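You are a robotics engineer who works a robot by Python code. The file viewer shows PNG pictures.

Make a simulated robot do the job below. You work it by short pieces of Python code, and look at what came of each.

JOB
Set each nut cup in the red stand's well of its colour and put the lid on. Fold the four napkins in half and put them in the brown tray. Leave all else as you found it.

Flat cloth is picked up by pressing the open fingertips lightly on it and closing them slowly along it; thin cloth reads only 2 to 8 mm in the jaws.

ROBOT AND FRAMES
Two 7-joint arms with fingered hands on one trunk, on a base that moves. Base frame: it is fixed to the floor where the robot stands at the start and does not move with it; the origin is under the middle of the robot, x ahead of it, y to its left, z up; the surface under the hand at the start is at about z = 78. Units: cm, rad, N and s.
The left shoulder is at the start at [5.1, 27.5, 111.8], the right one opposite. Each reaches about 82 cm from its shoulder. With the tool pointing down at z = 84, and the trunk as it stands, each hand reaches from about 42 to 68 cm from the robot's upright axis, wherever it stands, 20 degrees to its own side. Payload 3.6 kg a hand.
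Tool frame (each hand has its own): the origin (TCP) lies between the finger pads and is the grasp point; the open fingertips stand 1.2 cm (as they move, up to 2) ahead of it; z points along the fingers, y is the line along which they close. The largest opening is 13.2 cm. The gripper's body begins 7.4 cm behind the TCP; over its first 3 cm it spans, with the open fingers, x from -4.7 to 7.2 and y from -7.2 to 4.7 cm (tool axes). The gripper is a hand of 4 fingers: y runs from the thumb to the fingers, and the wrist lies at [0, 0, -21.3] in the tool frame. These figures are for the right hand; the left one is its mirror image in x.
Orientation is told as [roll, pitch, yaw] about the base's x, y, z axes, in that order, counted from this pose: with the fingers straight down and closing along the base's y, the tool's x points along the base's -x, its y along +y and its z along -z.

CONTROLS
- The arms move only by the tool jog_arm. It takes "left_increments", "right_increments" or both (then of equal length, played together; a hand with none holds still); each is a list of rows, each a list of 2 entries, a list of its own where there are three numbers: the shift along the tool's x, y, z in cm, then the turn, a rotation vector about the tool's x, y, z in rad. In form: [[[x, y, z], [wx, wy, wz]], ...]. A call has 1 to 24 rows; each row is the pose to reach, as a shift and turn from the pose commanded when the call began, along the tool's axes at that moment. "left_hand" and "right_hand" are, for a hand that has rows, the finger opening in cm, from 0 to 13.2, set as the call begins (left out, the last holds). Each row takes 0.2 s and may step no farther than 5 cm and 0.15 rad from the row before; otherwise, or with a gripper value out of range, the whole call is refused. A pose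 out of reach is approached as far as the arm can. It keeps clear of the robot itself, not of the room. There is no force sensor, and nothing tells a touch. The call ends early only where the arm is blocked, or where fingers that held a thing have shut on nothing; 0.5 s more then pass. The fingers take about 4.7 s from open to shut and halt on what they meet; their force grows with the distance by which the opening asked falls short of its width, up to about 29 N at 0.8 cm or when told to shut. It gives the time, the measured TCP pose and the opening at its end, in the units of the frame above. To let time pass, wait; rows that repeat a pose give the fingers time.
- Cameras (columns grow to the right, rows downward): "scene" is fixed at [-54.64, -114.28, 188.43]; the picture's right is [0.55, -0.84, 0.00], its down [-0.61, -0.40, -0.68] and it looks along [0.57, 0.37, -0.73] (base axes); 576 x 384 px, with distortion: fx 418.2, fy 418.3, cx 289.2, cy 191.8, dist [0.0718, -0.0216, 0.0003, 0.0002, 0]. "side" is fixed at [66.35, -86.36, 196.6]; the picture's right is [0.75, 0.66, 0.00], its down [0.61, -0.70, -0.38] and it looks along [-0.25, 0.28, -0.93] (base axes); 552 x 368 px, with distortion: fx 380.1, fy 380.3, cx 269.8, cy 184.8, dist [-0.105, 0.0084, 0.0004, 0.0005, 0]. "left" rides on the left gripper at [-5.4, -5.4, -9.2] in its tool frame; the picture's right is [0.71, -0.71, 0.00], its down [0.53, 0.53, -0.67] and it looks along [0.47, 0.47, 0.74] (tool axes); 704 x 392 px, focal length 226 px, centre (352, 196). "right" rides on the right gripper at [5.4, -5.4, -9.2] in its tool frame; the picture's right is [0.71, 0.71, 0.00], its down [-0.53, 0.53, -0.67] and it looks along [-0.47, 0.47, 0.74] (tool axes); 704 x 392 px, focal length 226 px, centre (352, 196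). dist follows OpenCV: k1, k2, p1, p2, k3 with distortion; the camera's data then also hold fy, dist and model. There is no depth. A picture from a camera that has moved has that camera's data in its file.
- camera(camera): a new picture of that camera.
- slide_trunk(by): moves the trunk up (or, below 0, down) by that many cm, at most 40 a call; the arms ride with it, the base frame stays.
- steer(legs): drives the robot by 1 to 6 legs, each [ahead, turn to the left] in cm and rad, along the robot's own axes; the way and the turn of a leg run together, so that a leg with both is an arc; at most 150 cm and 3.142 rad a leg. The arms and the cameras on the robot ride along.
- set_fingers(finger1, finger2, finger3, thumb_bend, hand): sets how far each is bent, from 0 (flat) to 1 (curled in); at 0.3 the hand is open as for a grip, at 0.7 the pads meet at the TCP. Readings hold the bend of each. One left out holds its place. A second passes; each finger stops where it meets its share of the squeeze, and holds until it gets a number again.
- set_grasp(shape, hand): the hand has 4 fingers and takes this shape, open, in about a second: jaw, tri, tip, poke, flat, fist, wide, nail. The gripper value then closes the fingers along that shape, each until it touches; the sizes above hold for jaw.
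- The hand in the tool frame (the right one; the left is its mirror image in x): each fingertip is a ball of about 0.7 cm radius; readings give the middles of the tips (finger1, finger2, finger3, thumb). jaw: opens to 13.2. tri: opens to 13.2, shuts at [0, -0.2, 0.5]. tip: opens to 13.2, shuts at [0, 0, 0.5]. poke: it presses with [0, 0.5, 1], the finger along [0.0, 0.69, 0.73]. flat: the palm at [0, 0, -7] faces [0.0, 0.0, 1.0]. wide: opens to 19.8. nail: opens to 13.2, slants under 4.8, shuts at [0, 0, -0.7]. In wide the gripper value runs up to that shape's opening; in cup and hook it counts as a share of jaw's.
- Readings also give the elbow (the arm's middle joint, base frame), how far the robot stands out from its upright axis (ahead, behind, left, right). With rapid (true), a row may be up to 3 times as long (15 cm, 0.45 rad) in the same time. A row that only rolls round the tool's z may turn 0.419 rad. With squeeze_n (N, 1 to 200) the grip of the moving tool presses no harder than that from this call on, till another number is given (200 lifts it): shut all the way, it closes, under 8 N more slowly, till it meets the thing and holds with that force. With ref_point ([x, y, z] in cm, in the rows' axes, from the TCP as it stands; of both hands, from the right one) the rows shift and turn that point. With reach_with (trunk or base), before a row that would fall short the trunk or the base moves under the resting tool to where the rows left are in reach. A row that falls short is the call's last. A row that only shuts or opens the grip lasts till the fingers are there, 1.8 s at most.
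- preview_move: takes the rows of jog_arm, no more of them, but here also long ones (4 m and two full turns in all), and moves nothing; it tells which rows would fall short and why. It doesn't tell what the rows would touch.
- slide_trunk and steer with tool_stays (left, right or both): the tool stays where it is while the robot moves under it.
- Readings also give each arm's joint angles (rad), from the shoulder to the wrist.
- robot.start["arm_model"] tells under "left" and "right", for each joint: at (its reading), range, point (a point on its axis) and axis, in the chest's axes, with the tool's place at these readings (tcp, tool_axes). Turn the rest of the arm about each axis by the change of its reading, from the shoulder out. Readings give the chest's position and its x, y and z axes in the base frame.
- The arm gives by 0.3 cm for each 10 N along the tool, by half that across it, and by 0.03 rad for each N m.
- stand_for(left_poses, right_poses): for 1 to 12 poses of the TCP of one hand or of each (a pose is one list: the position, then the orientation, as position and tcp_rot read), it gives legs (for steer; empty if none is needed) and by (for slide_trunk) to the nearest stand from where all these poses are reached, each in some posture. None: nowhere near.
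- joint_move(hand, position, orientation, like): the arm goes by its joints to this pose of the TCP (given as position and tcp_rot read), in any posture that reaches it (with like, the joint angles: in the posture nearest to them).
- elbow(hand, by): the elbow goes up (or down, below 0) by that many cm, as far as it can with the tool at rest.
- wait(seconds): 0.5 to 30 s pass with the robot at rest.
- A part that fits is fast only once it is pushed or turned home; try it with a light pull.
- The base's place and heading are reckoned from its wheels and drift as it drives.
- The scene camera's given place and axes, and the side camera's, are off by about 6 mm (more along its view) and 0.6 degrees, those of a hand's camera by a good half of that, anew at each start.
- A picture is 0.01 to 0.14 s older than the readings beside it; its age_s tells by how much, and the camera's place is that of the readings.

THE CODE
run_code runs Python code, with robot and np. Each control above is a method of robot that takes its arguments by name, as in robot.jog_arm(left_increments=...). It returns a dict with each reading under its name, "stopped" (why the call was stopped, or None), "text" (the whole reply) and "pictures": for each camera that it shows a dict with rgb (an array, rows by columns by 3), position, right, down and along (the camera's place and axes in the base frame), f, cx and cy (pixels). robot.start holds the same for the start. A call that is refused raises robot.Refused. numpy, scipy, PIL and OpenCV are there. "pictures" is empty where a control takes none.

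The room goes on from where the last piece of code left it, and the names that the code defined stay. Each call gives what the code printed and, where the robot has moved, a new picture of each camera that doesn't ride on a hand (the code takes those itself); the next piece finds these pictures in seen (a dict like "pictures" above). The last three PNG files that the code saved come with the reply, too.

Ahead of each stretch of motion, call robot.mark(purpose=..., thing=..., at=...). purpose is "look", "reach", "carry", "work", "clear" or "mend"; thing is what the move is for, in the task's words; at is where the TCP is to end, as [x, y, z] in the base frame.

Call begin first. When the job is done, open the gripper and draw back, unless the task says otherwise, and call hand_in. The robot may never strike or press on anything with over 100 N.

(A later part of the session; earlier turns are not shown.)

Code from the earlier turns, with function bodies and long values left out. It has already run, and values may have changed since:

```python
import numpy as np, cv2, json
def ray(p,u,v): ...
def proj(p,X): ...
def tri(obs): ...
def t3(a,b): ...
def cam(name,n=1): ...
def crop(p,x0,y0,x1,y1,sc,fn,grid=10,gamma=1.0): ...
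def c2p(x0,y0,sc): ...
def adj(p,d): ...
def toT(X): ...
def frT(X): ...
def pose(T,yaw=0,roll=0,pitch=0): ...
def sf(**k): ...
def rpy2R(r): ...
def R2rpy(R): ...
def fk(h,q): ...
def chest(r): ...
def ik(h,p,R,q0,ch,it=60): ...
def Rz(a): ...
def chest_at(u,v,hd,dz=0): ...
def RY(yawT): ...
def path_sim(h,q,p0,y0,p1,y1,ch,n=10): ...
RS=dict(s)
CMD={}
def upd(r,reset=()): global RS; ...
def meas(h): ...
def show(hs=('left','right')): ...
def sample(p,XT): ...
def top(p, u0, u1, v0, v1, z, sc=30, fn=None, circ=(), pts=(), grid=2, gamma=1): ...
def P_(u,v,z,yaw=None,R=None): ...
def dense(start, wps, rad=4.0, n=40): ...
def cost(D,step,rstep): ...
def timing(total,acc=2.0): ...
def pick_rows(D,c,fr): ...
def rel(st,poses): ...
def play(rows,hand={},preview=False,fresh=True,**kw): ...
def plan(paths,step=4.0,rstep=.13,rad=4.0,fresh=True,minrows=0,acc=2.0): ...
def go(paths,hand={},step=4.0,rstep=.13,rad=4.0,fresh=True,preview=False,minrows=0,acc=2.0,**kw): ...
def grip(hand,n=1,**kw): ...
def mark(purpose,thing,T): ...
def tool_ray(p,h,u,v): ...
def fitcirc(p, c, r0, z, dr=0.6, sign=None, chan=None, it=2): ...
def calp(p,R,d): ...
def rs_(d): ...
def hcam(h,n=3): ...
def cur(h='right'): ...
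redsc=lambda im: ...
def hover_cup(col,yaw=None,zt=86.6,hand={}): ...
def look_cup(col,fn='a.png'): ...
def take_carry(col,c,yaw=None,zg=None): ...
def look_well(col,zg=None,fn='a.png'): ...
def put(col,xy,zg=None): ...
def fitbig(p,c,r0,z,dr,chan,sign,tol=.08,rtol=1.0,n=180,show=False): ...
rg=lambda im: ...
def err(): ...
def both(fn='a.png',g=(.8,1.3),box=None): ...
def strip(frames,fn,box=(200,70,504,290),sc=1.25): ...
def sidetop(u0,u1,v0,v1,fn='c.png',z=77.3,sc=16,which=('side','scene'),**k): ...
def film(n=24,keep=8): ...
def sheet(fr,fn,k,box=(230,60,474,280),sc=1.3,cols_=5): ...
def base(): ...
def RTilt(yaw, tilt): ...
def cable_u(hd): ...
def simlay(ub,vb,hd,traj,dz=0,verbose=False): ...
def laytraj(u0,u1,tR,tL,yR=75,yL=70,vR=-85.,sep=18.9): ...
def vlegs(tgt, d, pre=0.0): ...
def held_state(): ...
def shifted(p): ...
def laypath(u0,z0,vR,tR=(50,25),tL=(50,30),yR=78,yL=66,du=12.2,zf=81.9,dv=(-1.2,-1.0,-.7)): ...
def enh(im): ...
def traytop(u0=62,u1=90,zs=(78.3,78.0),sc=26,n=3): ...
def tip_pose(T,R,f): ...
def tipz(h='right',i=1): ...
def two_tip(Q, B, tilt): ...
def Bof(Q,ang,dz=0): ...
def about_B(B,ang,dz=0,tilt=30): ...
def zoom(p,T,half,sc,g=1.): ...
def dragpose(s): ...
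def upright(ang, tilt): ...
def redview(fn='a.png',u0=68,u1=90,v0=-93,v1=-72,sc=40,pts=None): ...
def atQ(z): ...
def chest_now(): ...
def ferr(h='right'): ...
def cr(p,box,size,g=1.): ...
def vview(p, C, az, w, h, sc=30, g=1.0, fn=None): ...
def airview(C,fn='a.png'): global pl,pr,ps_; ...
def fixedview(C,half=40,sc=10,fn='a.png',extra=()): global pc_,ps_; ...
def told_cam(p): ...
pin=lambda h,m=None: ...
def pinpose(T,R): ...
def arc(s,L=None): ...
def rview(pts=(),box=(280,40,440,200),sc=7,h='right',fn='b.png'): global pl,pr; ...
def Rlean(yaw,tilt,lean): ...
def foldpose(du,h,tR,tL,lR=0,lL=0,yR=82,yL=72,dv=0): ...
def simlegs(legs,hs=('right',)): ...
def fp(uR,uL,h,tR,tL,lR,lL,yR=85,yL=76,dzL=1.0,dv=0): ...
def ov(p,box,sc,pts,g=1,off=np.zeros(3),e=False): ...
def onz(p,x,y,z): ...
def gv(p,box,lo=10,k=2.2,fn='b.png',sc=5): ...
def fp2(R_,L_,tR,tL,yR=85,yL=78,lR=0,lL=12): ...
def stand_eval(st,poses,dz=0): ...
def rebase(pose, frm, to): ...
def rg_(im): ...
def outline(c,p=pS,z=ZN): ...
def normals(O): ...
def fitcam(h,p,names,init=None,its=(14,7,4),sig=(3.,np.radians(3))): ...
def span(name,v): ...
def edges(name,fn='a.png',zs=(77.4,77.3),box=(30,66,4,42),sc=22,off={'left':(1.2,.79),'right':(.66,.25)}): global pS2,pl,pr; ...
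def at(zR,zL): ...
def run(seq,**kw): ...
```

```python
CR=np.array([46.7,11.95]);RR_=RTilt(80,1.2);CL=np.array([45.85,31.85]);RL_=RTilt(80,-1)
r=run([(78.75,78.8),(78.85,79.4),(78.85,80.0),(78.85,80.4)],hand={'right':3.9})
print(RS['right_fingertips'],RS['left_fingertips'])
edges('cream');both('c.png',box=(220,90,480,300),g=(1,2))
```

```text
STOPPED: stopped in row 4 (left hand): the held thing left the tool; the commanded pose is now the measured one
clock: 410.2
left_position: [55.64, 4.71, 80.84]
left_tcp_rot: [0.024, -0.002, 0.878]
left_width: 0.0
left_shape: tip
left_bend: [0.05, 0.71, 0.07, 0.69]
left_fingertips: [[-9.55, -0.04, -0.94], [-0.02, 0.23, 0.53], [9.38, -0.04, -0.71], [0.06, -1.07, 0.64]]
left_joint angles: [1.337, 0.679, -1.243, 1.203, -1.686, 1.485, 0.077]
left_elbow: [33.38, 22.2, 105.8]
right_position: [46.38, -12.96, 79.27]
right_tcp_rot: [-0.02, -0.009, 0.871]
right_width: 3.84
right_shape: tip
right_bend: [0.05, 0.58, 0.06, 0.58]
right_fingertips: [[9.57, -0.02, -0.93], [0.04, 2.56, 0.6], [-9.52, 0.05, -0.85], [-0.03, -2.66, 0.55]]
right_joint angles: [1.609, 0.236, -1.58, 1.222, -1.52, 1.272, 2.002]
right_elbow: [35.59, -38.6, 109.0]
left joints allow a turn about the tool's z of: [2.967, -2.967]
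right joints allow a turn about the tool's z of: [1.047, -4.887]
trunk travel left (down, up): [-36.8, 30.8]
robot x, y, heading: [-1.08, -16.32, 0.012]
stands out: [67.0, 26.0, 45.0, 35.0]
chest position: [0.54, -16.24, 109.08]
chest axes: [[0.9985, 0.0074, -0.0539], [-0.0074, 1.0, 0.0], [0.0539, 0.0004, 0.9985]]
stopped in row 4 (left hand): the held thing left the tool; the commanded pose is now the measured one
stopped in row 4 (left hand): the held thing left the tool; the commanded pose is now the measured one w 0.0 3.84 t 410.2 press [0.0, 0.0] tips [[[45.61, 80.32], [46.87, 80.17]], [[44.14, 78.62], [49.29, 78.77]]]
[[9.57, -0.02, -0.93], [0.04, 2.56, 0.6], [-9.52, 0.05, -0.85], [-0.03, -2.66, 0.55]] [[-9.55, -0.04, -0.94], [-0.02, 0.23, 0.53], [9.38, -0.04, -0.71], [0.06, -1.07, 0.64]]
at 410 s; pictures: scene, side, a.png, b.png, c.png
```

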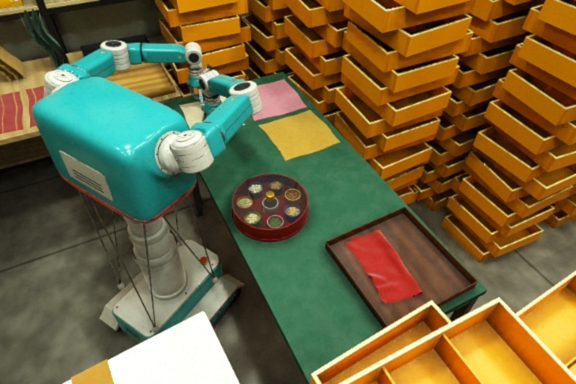

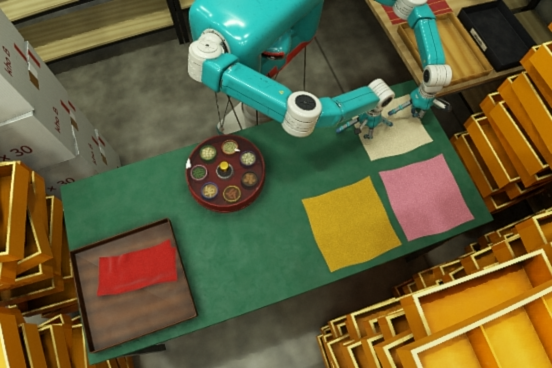

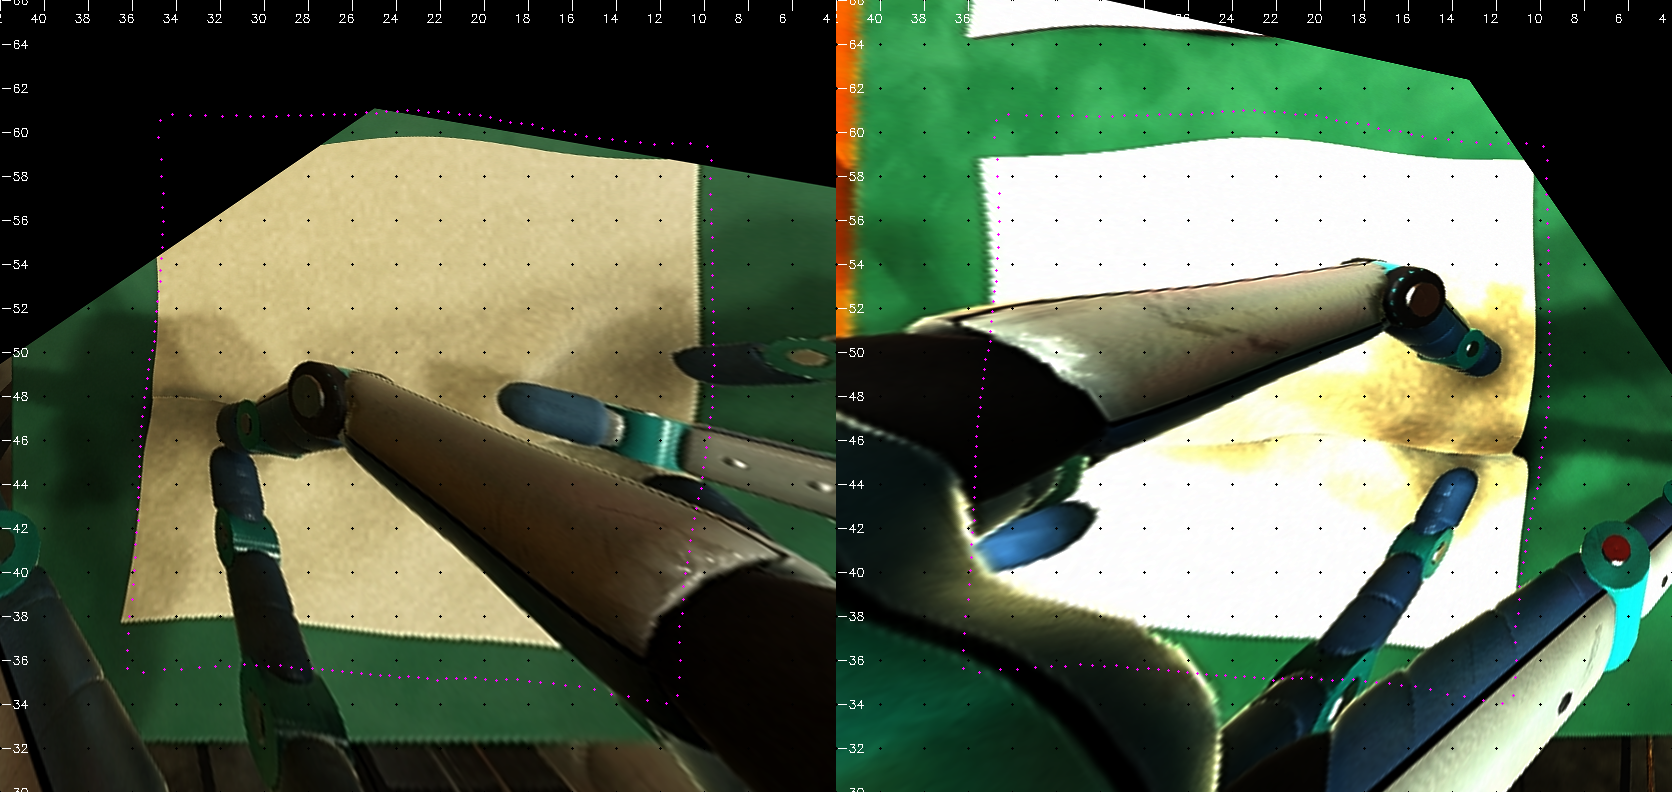

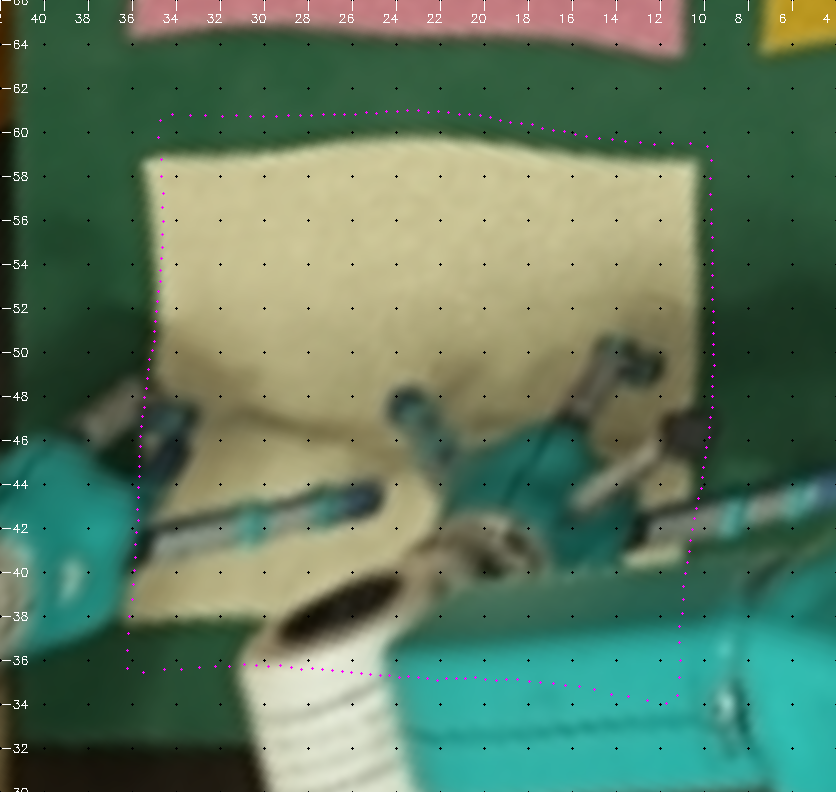

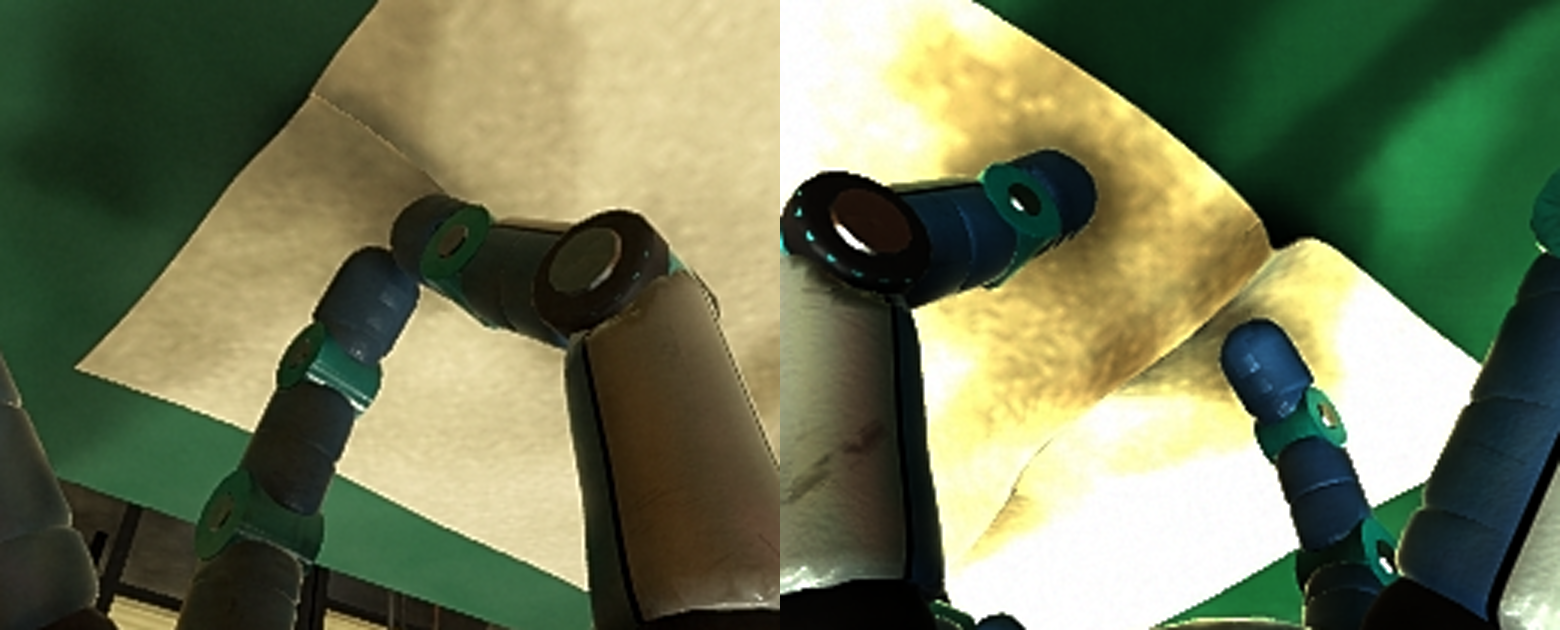

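```python
mark('mend','cream napkin: raise the ridge on its middle line and pinch it',[46,12,78.8])
def pp(u,v,z,t,y=80): return pinpose([u,v,z],RTilt(y,t))
def run2(R_,L_,**kw):
    r=play({'right':[pp(*x) for x in R_],'left':[pp(*x) for x in L_]},fresh=False,**kw)
    print(r['stopped'],'w',RS['left_width'],RS['right_width'],'t',RS['clock'],'press',[round(float(meas(h)[0][2]-CMD[h][0][2]),2) for h in('left','right')],'tips',[[tipz(h,i)[[0,2]].round(2).tolist() for i in(1,3)] for h in('left','right')]);return r
R_=[(46.7,11.95,78.55,-1),(46.7,11.95,78.25,-2.6),(46.7,11.95,78.18,-2.6)]+[(46.7-d,11.95+.05*d,78.18,-2.6) for d in(.3,.8,1.3,1.8,2.3,2.6)]
L_=[(46.1+.11*i,31.85,80.3-(.0 if i<4 else .2*(i-3)),0) for i in range(1,10)]
r=run2(R_,L_,hand={'left':4.0})
edges('cream');both('c.png',box=(220,90,480,300),g=(1,2))
```

```text
None w 3.94 3.81 t 412.5 press [0.01, 0.16] tips [[[44.43, 79.06], [49.65, 79.09]], [[41.92, 78.33], [46.78, 78.4]]]
at 413 s; pictures: scene, side, a.png, b.png, c.png
```

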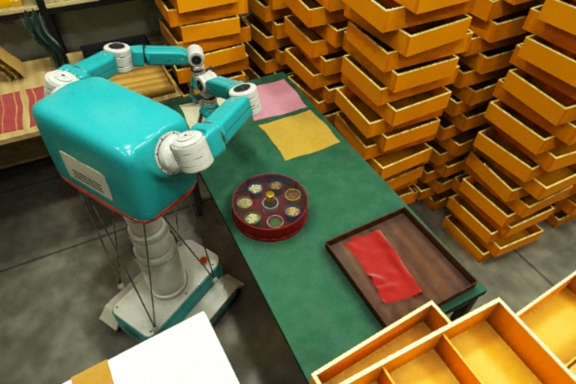

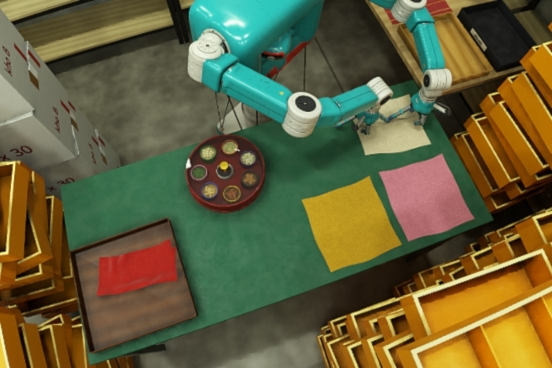

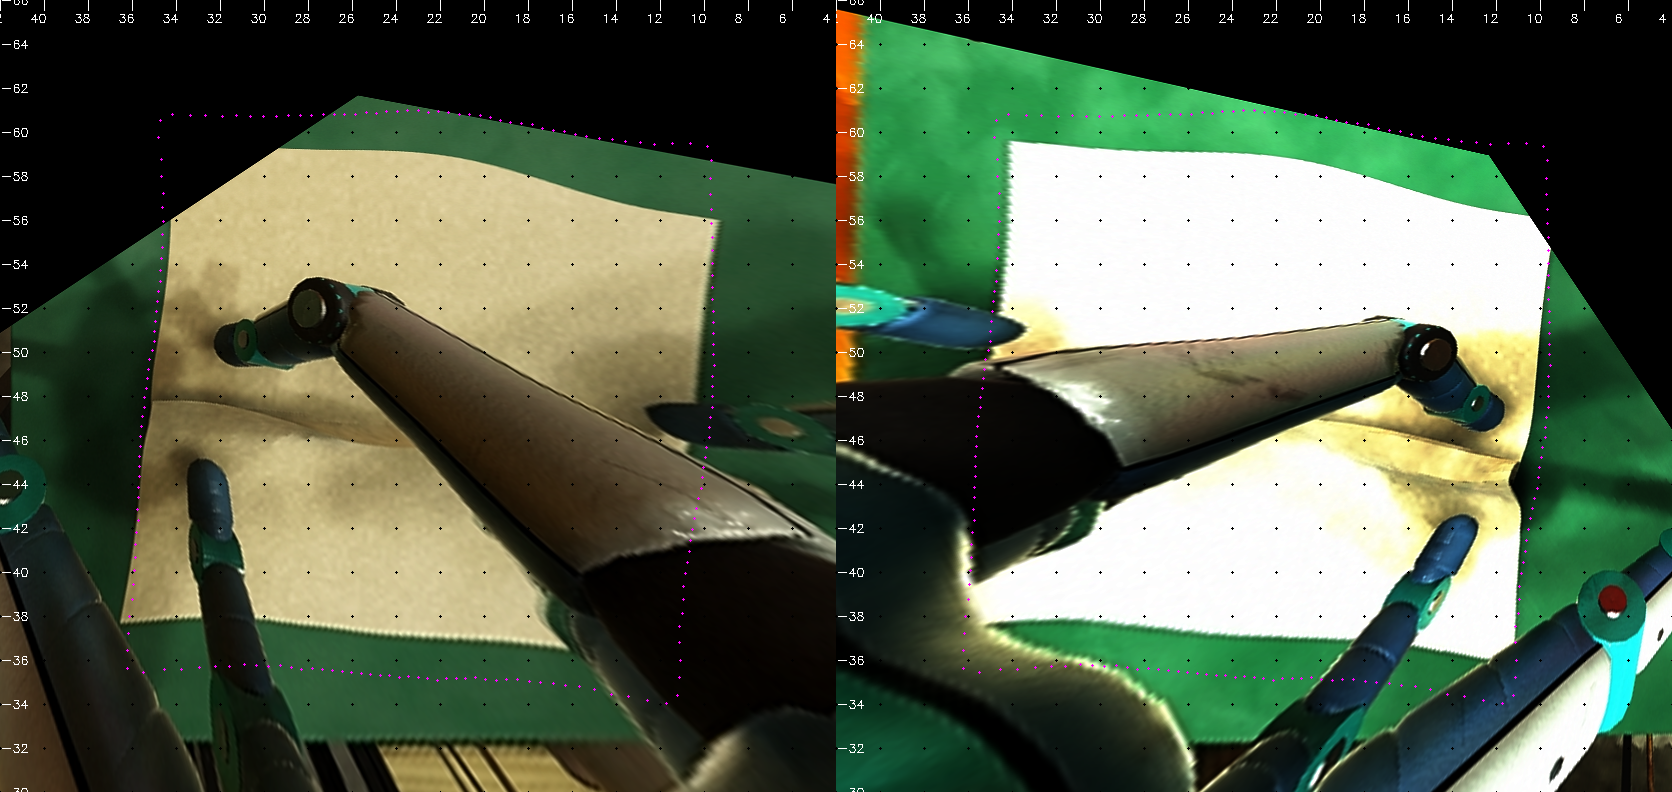

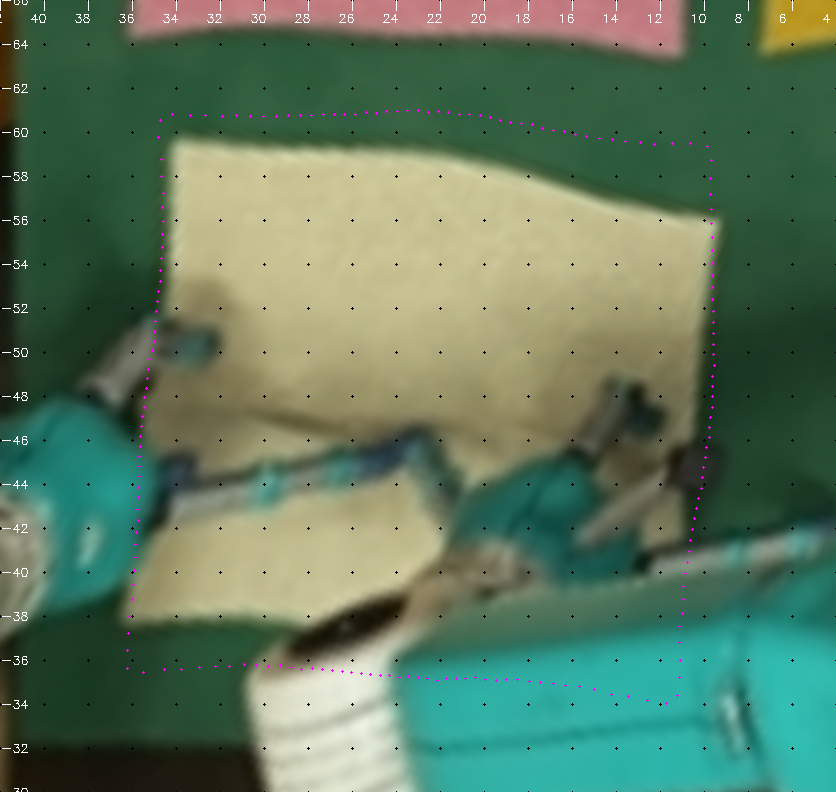

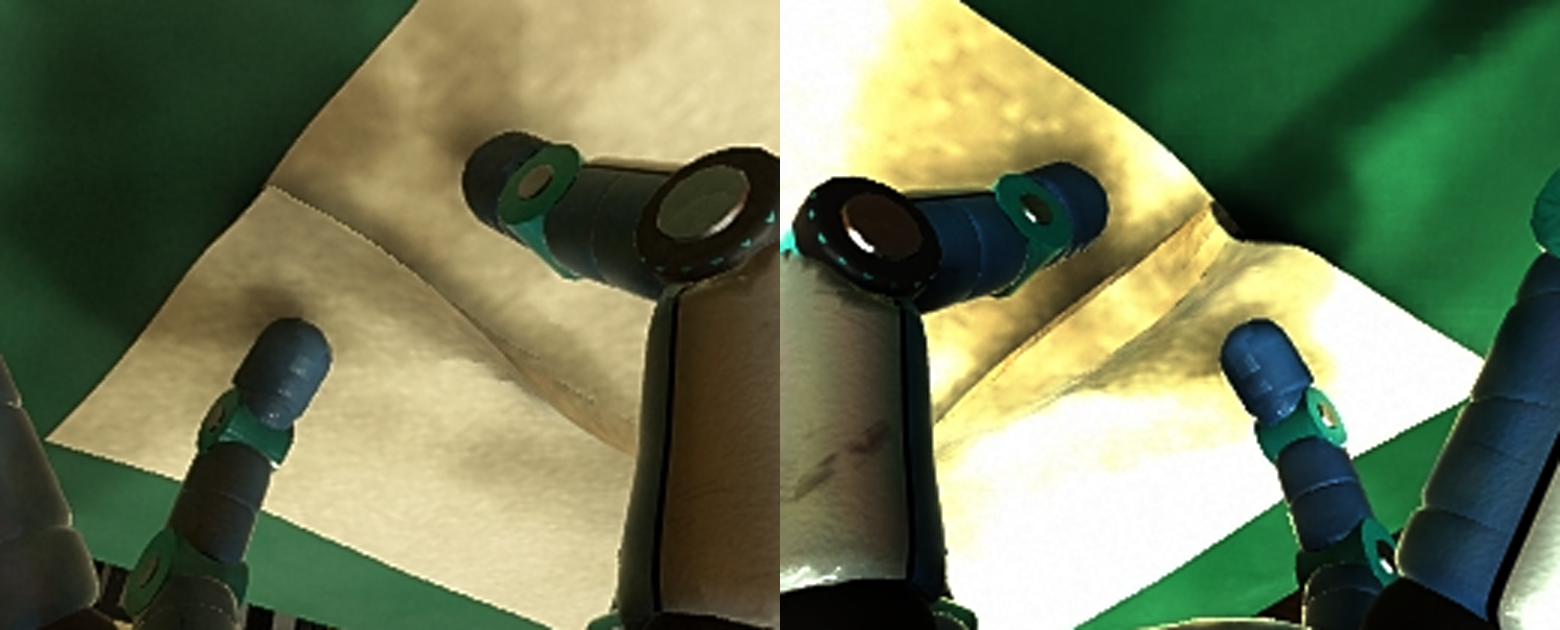

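```python
R_=[(44.15,12.05,78.45,-1.5),(44.2,12.05,78.7,0),(44.6,12.05,78.75,1),(45.1,12.05,78.7,1.2)]+[(45.45,12.05,78.62,1.2)]*6
L_=[(47.1,31.85,78.6,-2),(47.1,31.85,78.28,-3),(47.1,31.85,78.2,-3),(46.7,31.9,78.2,-3),(46.2,31.95,78.2,-3),(45.65,32,78.2,-3),(45.65,32,78.6,-1.5),(46.0,31.95,78.72,0),(46.5,31.9,78.66,0),(46.8,31.9,78.56,0)]
r=run2(R_,L_)
print(tipz('right',2),tipz('left',2))
edges('cream');both('c.png',box=(220,90,480,300),g=(1,2))
```

```text
None w 3.94 3.84 t 415.3 press [0.0, 0.05] tips [[[44.24, 78.51], [49.46, 78.54]], [[42.94, 78.52], [47.93, 78.77]]]
[47.12 21.56 80.09] [45.22 22.46 79.95]
at 415 s; pictures: scene, side, a.png, b.png, c.png
```

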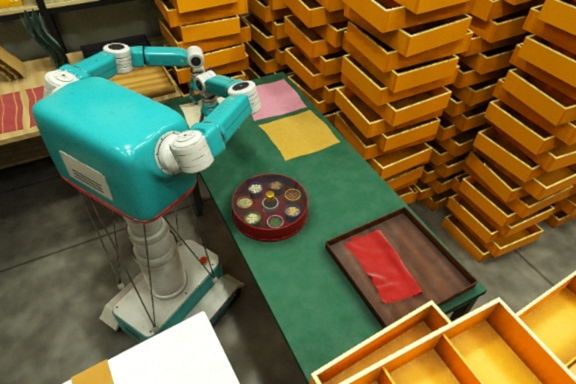

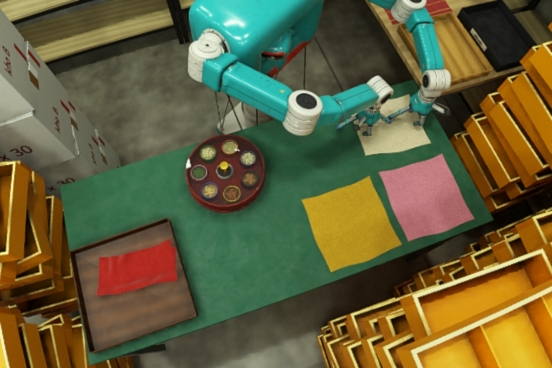

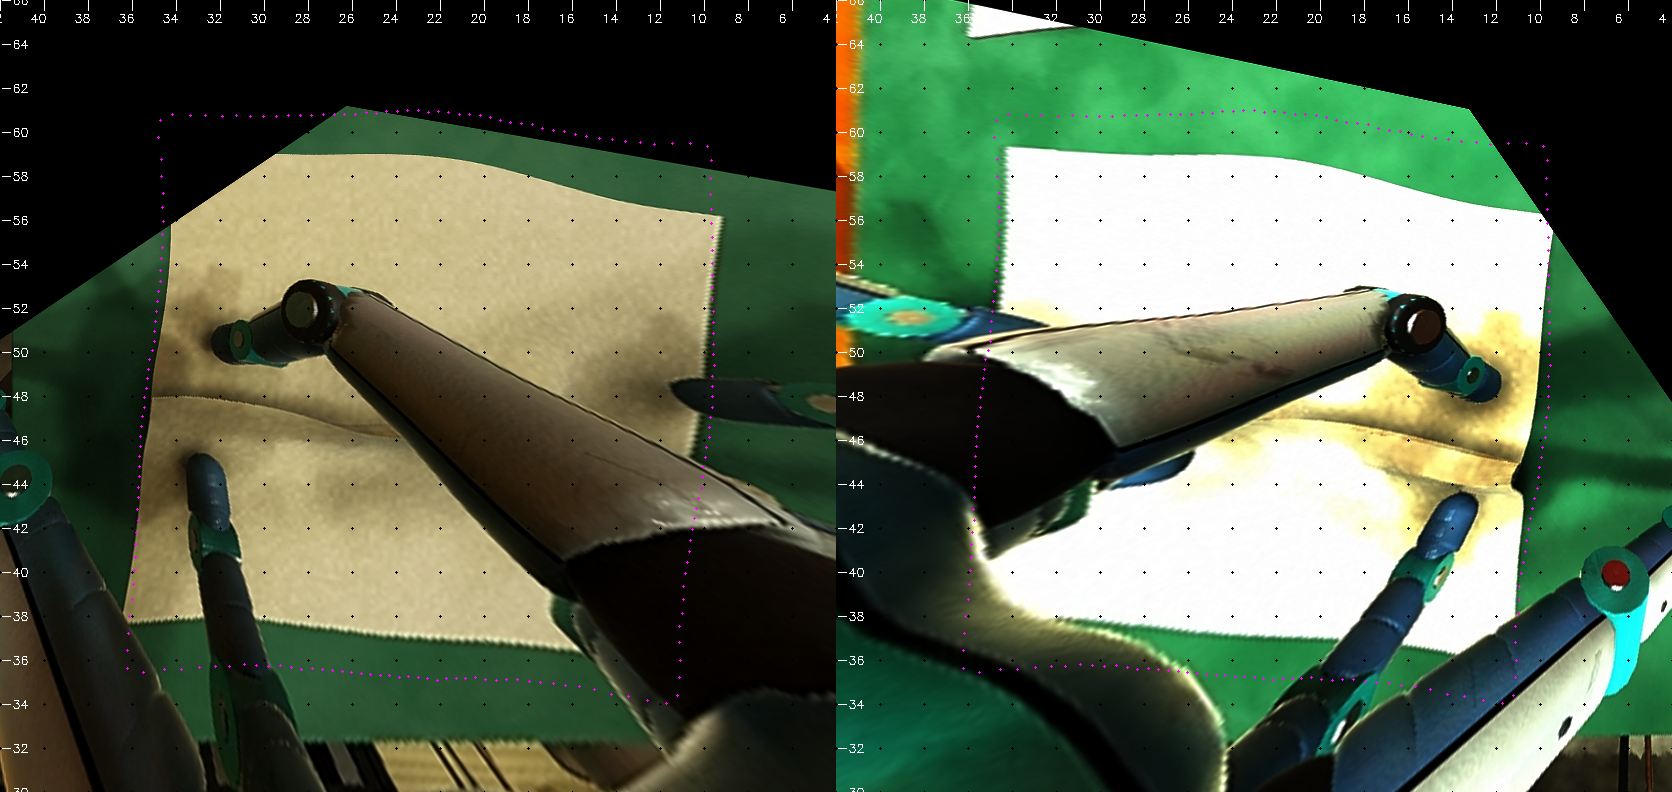

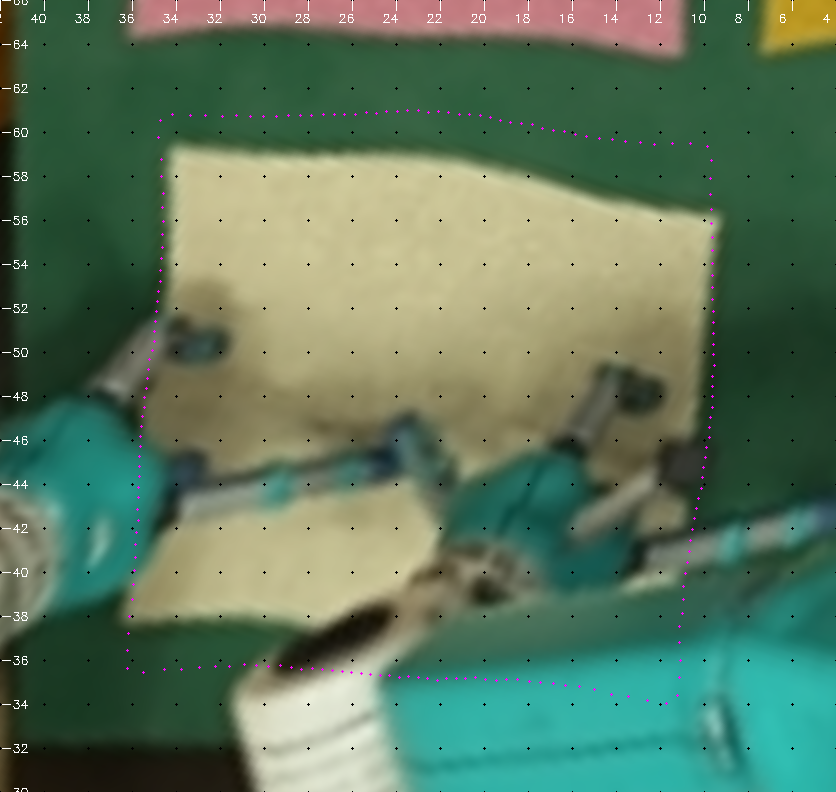

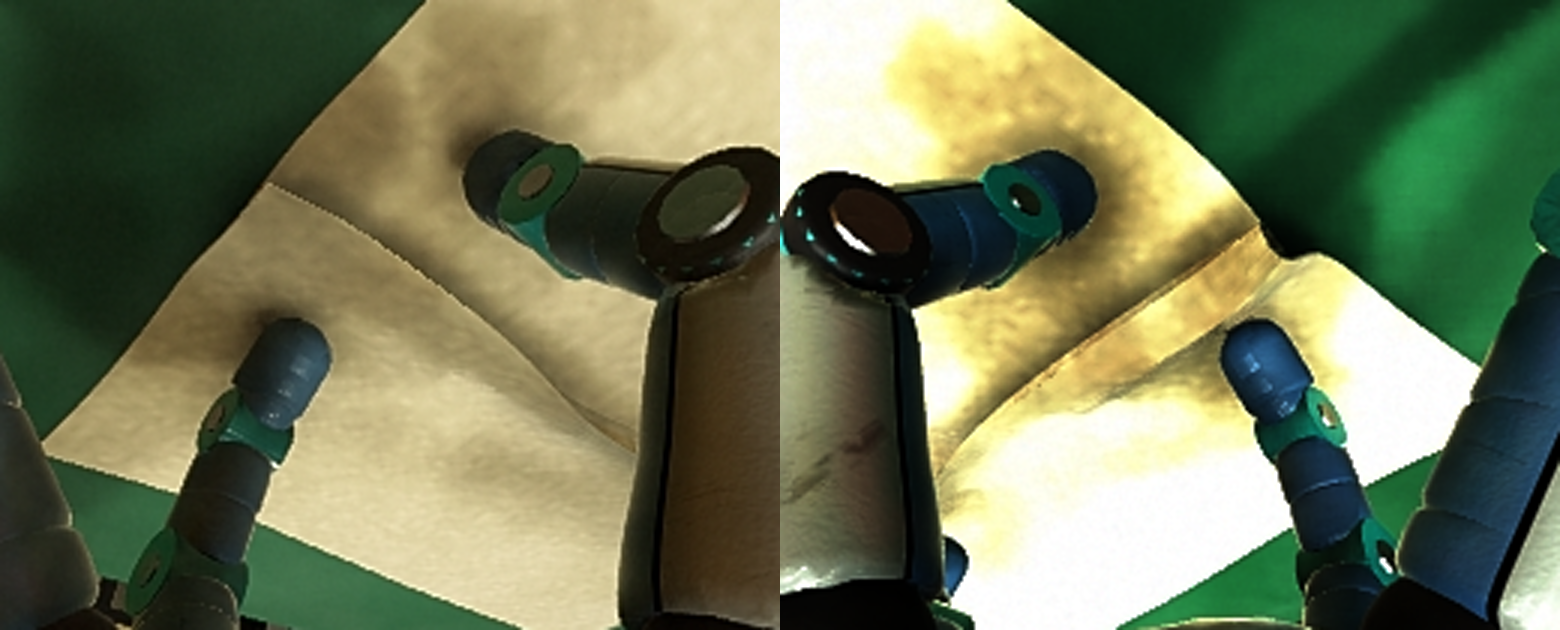

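```python
r=run2([(45.5,12.05,78.52,.3)]*2,[(47.15,31.9,78.54,0)]*2)
r=run2([(45.5,12.05,78.52,.3)]*2,[(47.15,31.9,78.54,0)]*2,hand={'left':0,'right':0},squeeze_n=14)
print(RS['right_fingertips'],RS['left_fingertips'])
edges('cream');both('c.png',box=(220,90,480,300),g=(1,2))
```

```text
None w 3.94 3.84 t 415.9 press [-0.06, 0.03] tips [[[44.52, 78.43], [49.74, 78.46]], [[42.97, 78.44], [47.97, 78.61]]]
None w 0.0 0.0 t 421.3 press [0.29, 0.47] tips [[[46.67, 78.45], [47.35, 78.69]], [[45.09, 78.66], [46.23, 78.69]]]
[[7.54, -0.04, 0.37], [0.02, 0.24, 0.83], [-7.5, -0.06, 0.44], [0.0, -0.91, 0.8]] [[-7.54, -0.01, 0.34], [0.01, 0.39, 0.88], [8.25, -0.02, 0.09], [-0.01, -0.29, 0.64]]
at 424 s; pictures: scene, side, a.png, b.png, c.png
```

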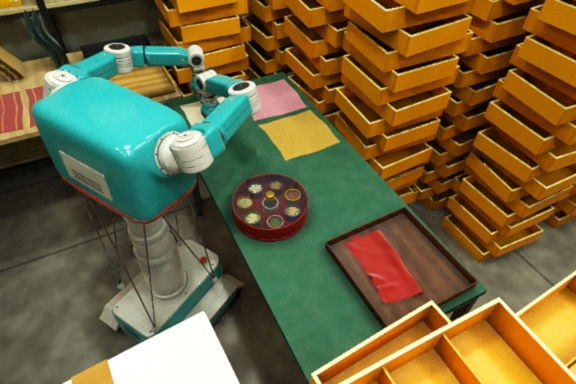

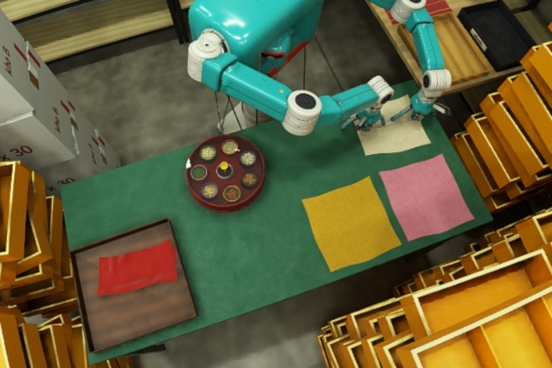

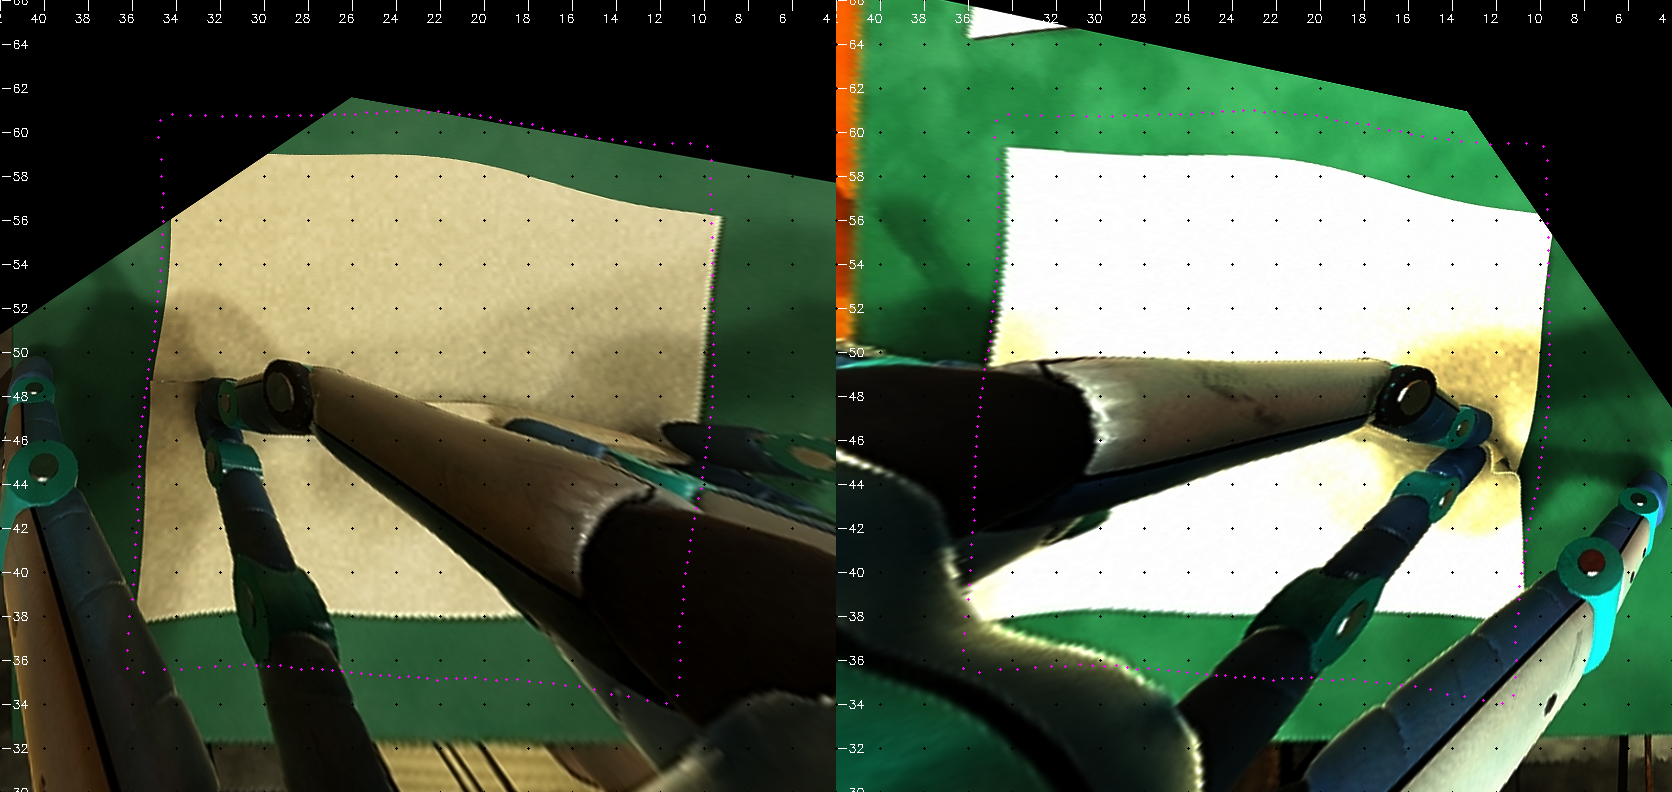

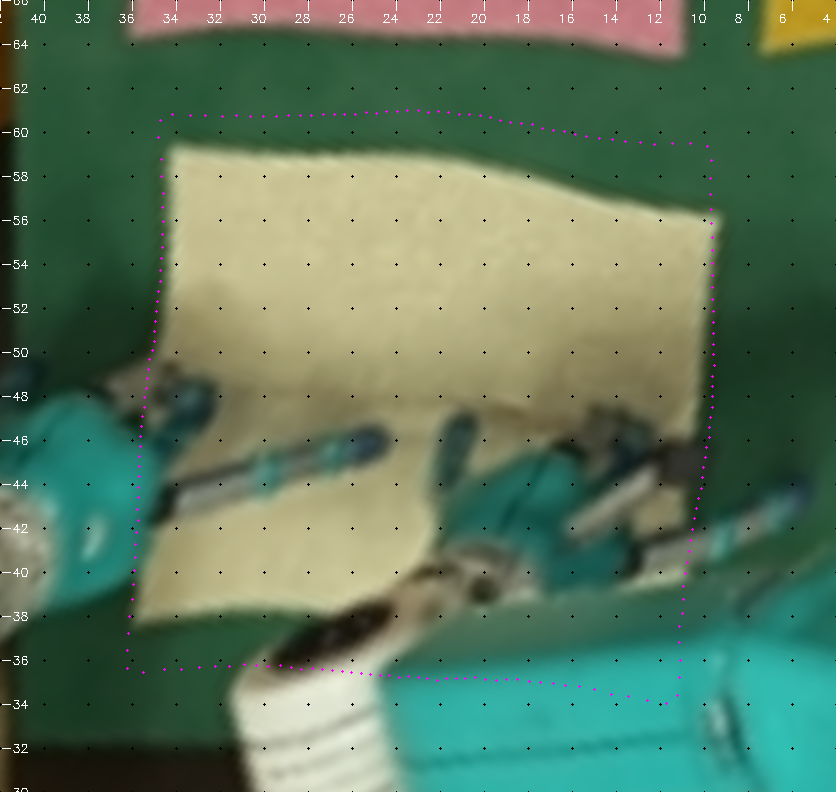

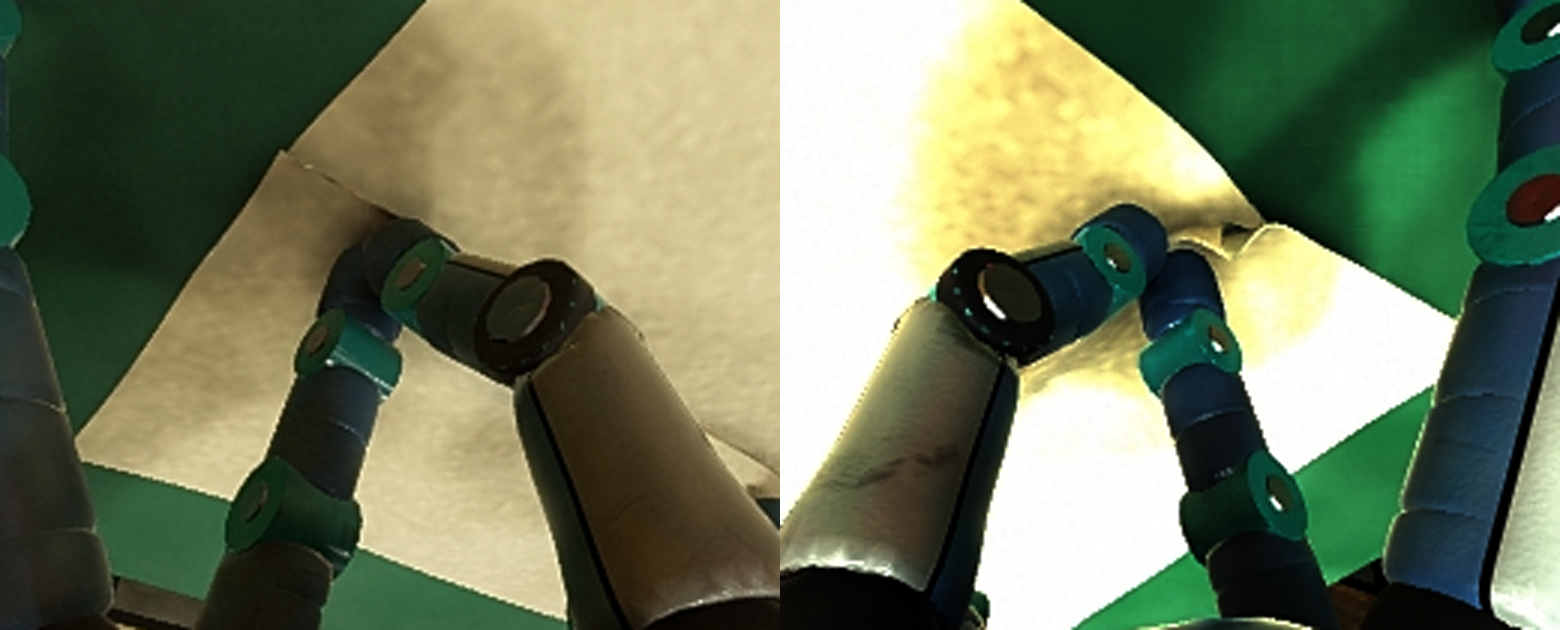

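```python
zs=[79.0,79.4,79.9,80.5,81.1,81.5]
r=run2([(45.5,12.05,z,.3) for z in zs],[(47.15,31.9,z,0) for z in zs])
print(RS['right_fingertips'],RS['left_fingertips'])
edges('cream');both('c.png',box=(220,90,480,300),g=(1,2))
```

```text
STOPPED: stopped in row 3 (right hand): the arm was blocked; the commanded pose is now the measured one
clock: 427.1
left_position: [56.7, 4.12, 79.58]
left_tcp_rot: [0.002, 0.002, 0.873]
left_width: 0.0
left_shape: tip
left_bend: [0.28, 0.67, 0.19, 0.7]
left_fingertips: [[-7.54, -0.01, 0.34], [0.01, 0.39, 0.88], [8.34, 0.08, 0.11], [-0.01, -0.29, 0.64]]
left_joint angles: [1.328, 0.639, -1.248, 1.133, -1.696, 1.443, 0.038]
left_elbow: [33.57, 21.1, 105.1]
right_position: [45.25, -12.1, 79.86]
right_tcp_rot: [0.002, -0.002, 0.873]
right_width: 0.0
right_shape: tip
right_bend: [0.27, 0.68, 0.28, 0.7]
right_fingertips: [[7.54, -0.04, 0.37], [0.02, 0.24, 0.83], [-7.5, -0.06, 0.44], [0.03, -0.93, 0.79]]
right_joint angles: [1.618, 0.229, -1.566, 1.237, -1.501, 1.283, 2.019]
right_elbow: [35.51, -38.18, 109.3]
left joints allow a turn about the tool's z of: [2.967, -2.967]
right joints allow a turn about the tool's z of: [1.047, -4.887]
trunk travel left (down, up): [-36.8, 30.8]
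robot x, y, heading: [-1.08, -16.32, 0.012]
stands out: [68.0, 26.0, 44.0, 35.0]
chest position: [0.54, -16.22, 109.06]
chest axes: [[0.9985, 0.0075, -0.0537], [-0.0075, 1.0, 0.0], [0.0537, 0.0004, 0.9986]]
stopped in row 3 (right hand): the arm was blocked; the commanded pose is now the measured one
stopped in row 3 (right hand): the arm was blocked; the commanded pose is now the measured one w 0.0 0.0 t 427.1 press [0.0, 0.0] tips [[[46.67, 78.7], [47.34, 78.94]], [[45.0, 79.03], [46.15, 79.07]]]
[[7.54, -0.04, 0.37], [0.02, 0.24, 0.83], [-7.5, -0.06, 0.44], [0.03, -0.93, 0.79]] [[-7.54, -0.01, 0.34], [0.01, 0.39, 0.88], [8.34, 0.08, 0.11], [-0.01, -0.29, 0.64]]
at 430 s; pictures: scene, side, a.png, b.png, c.png
```

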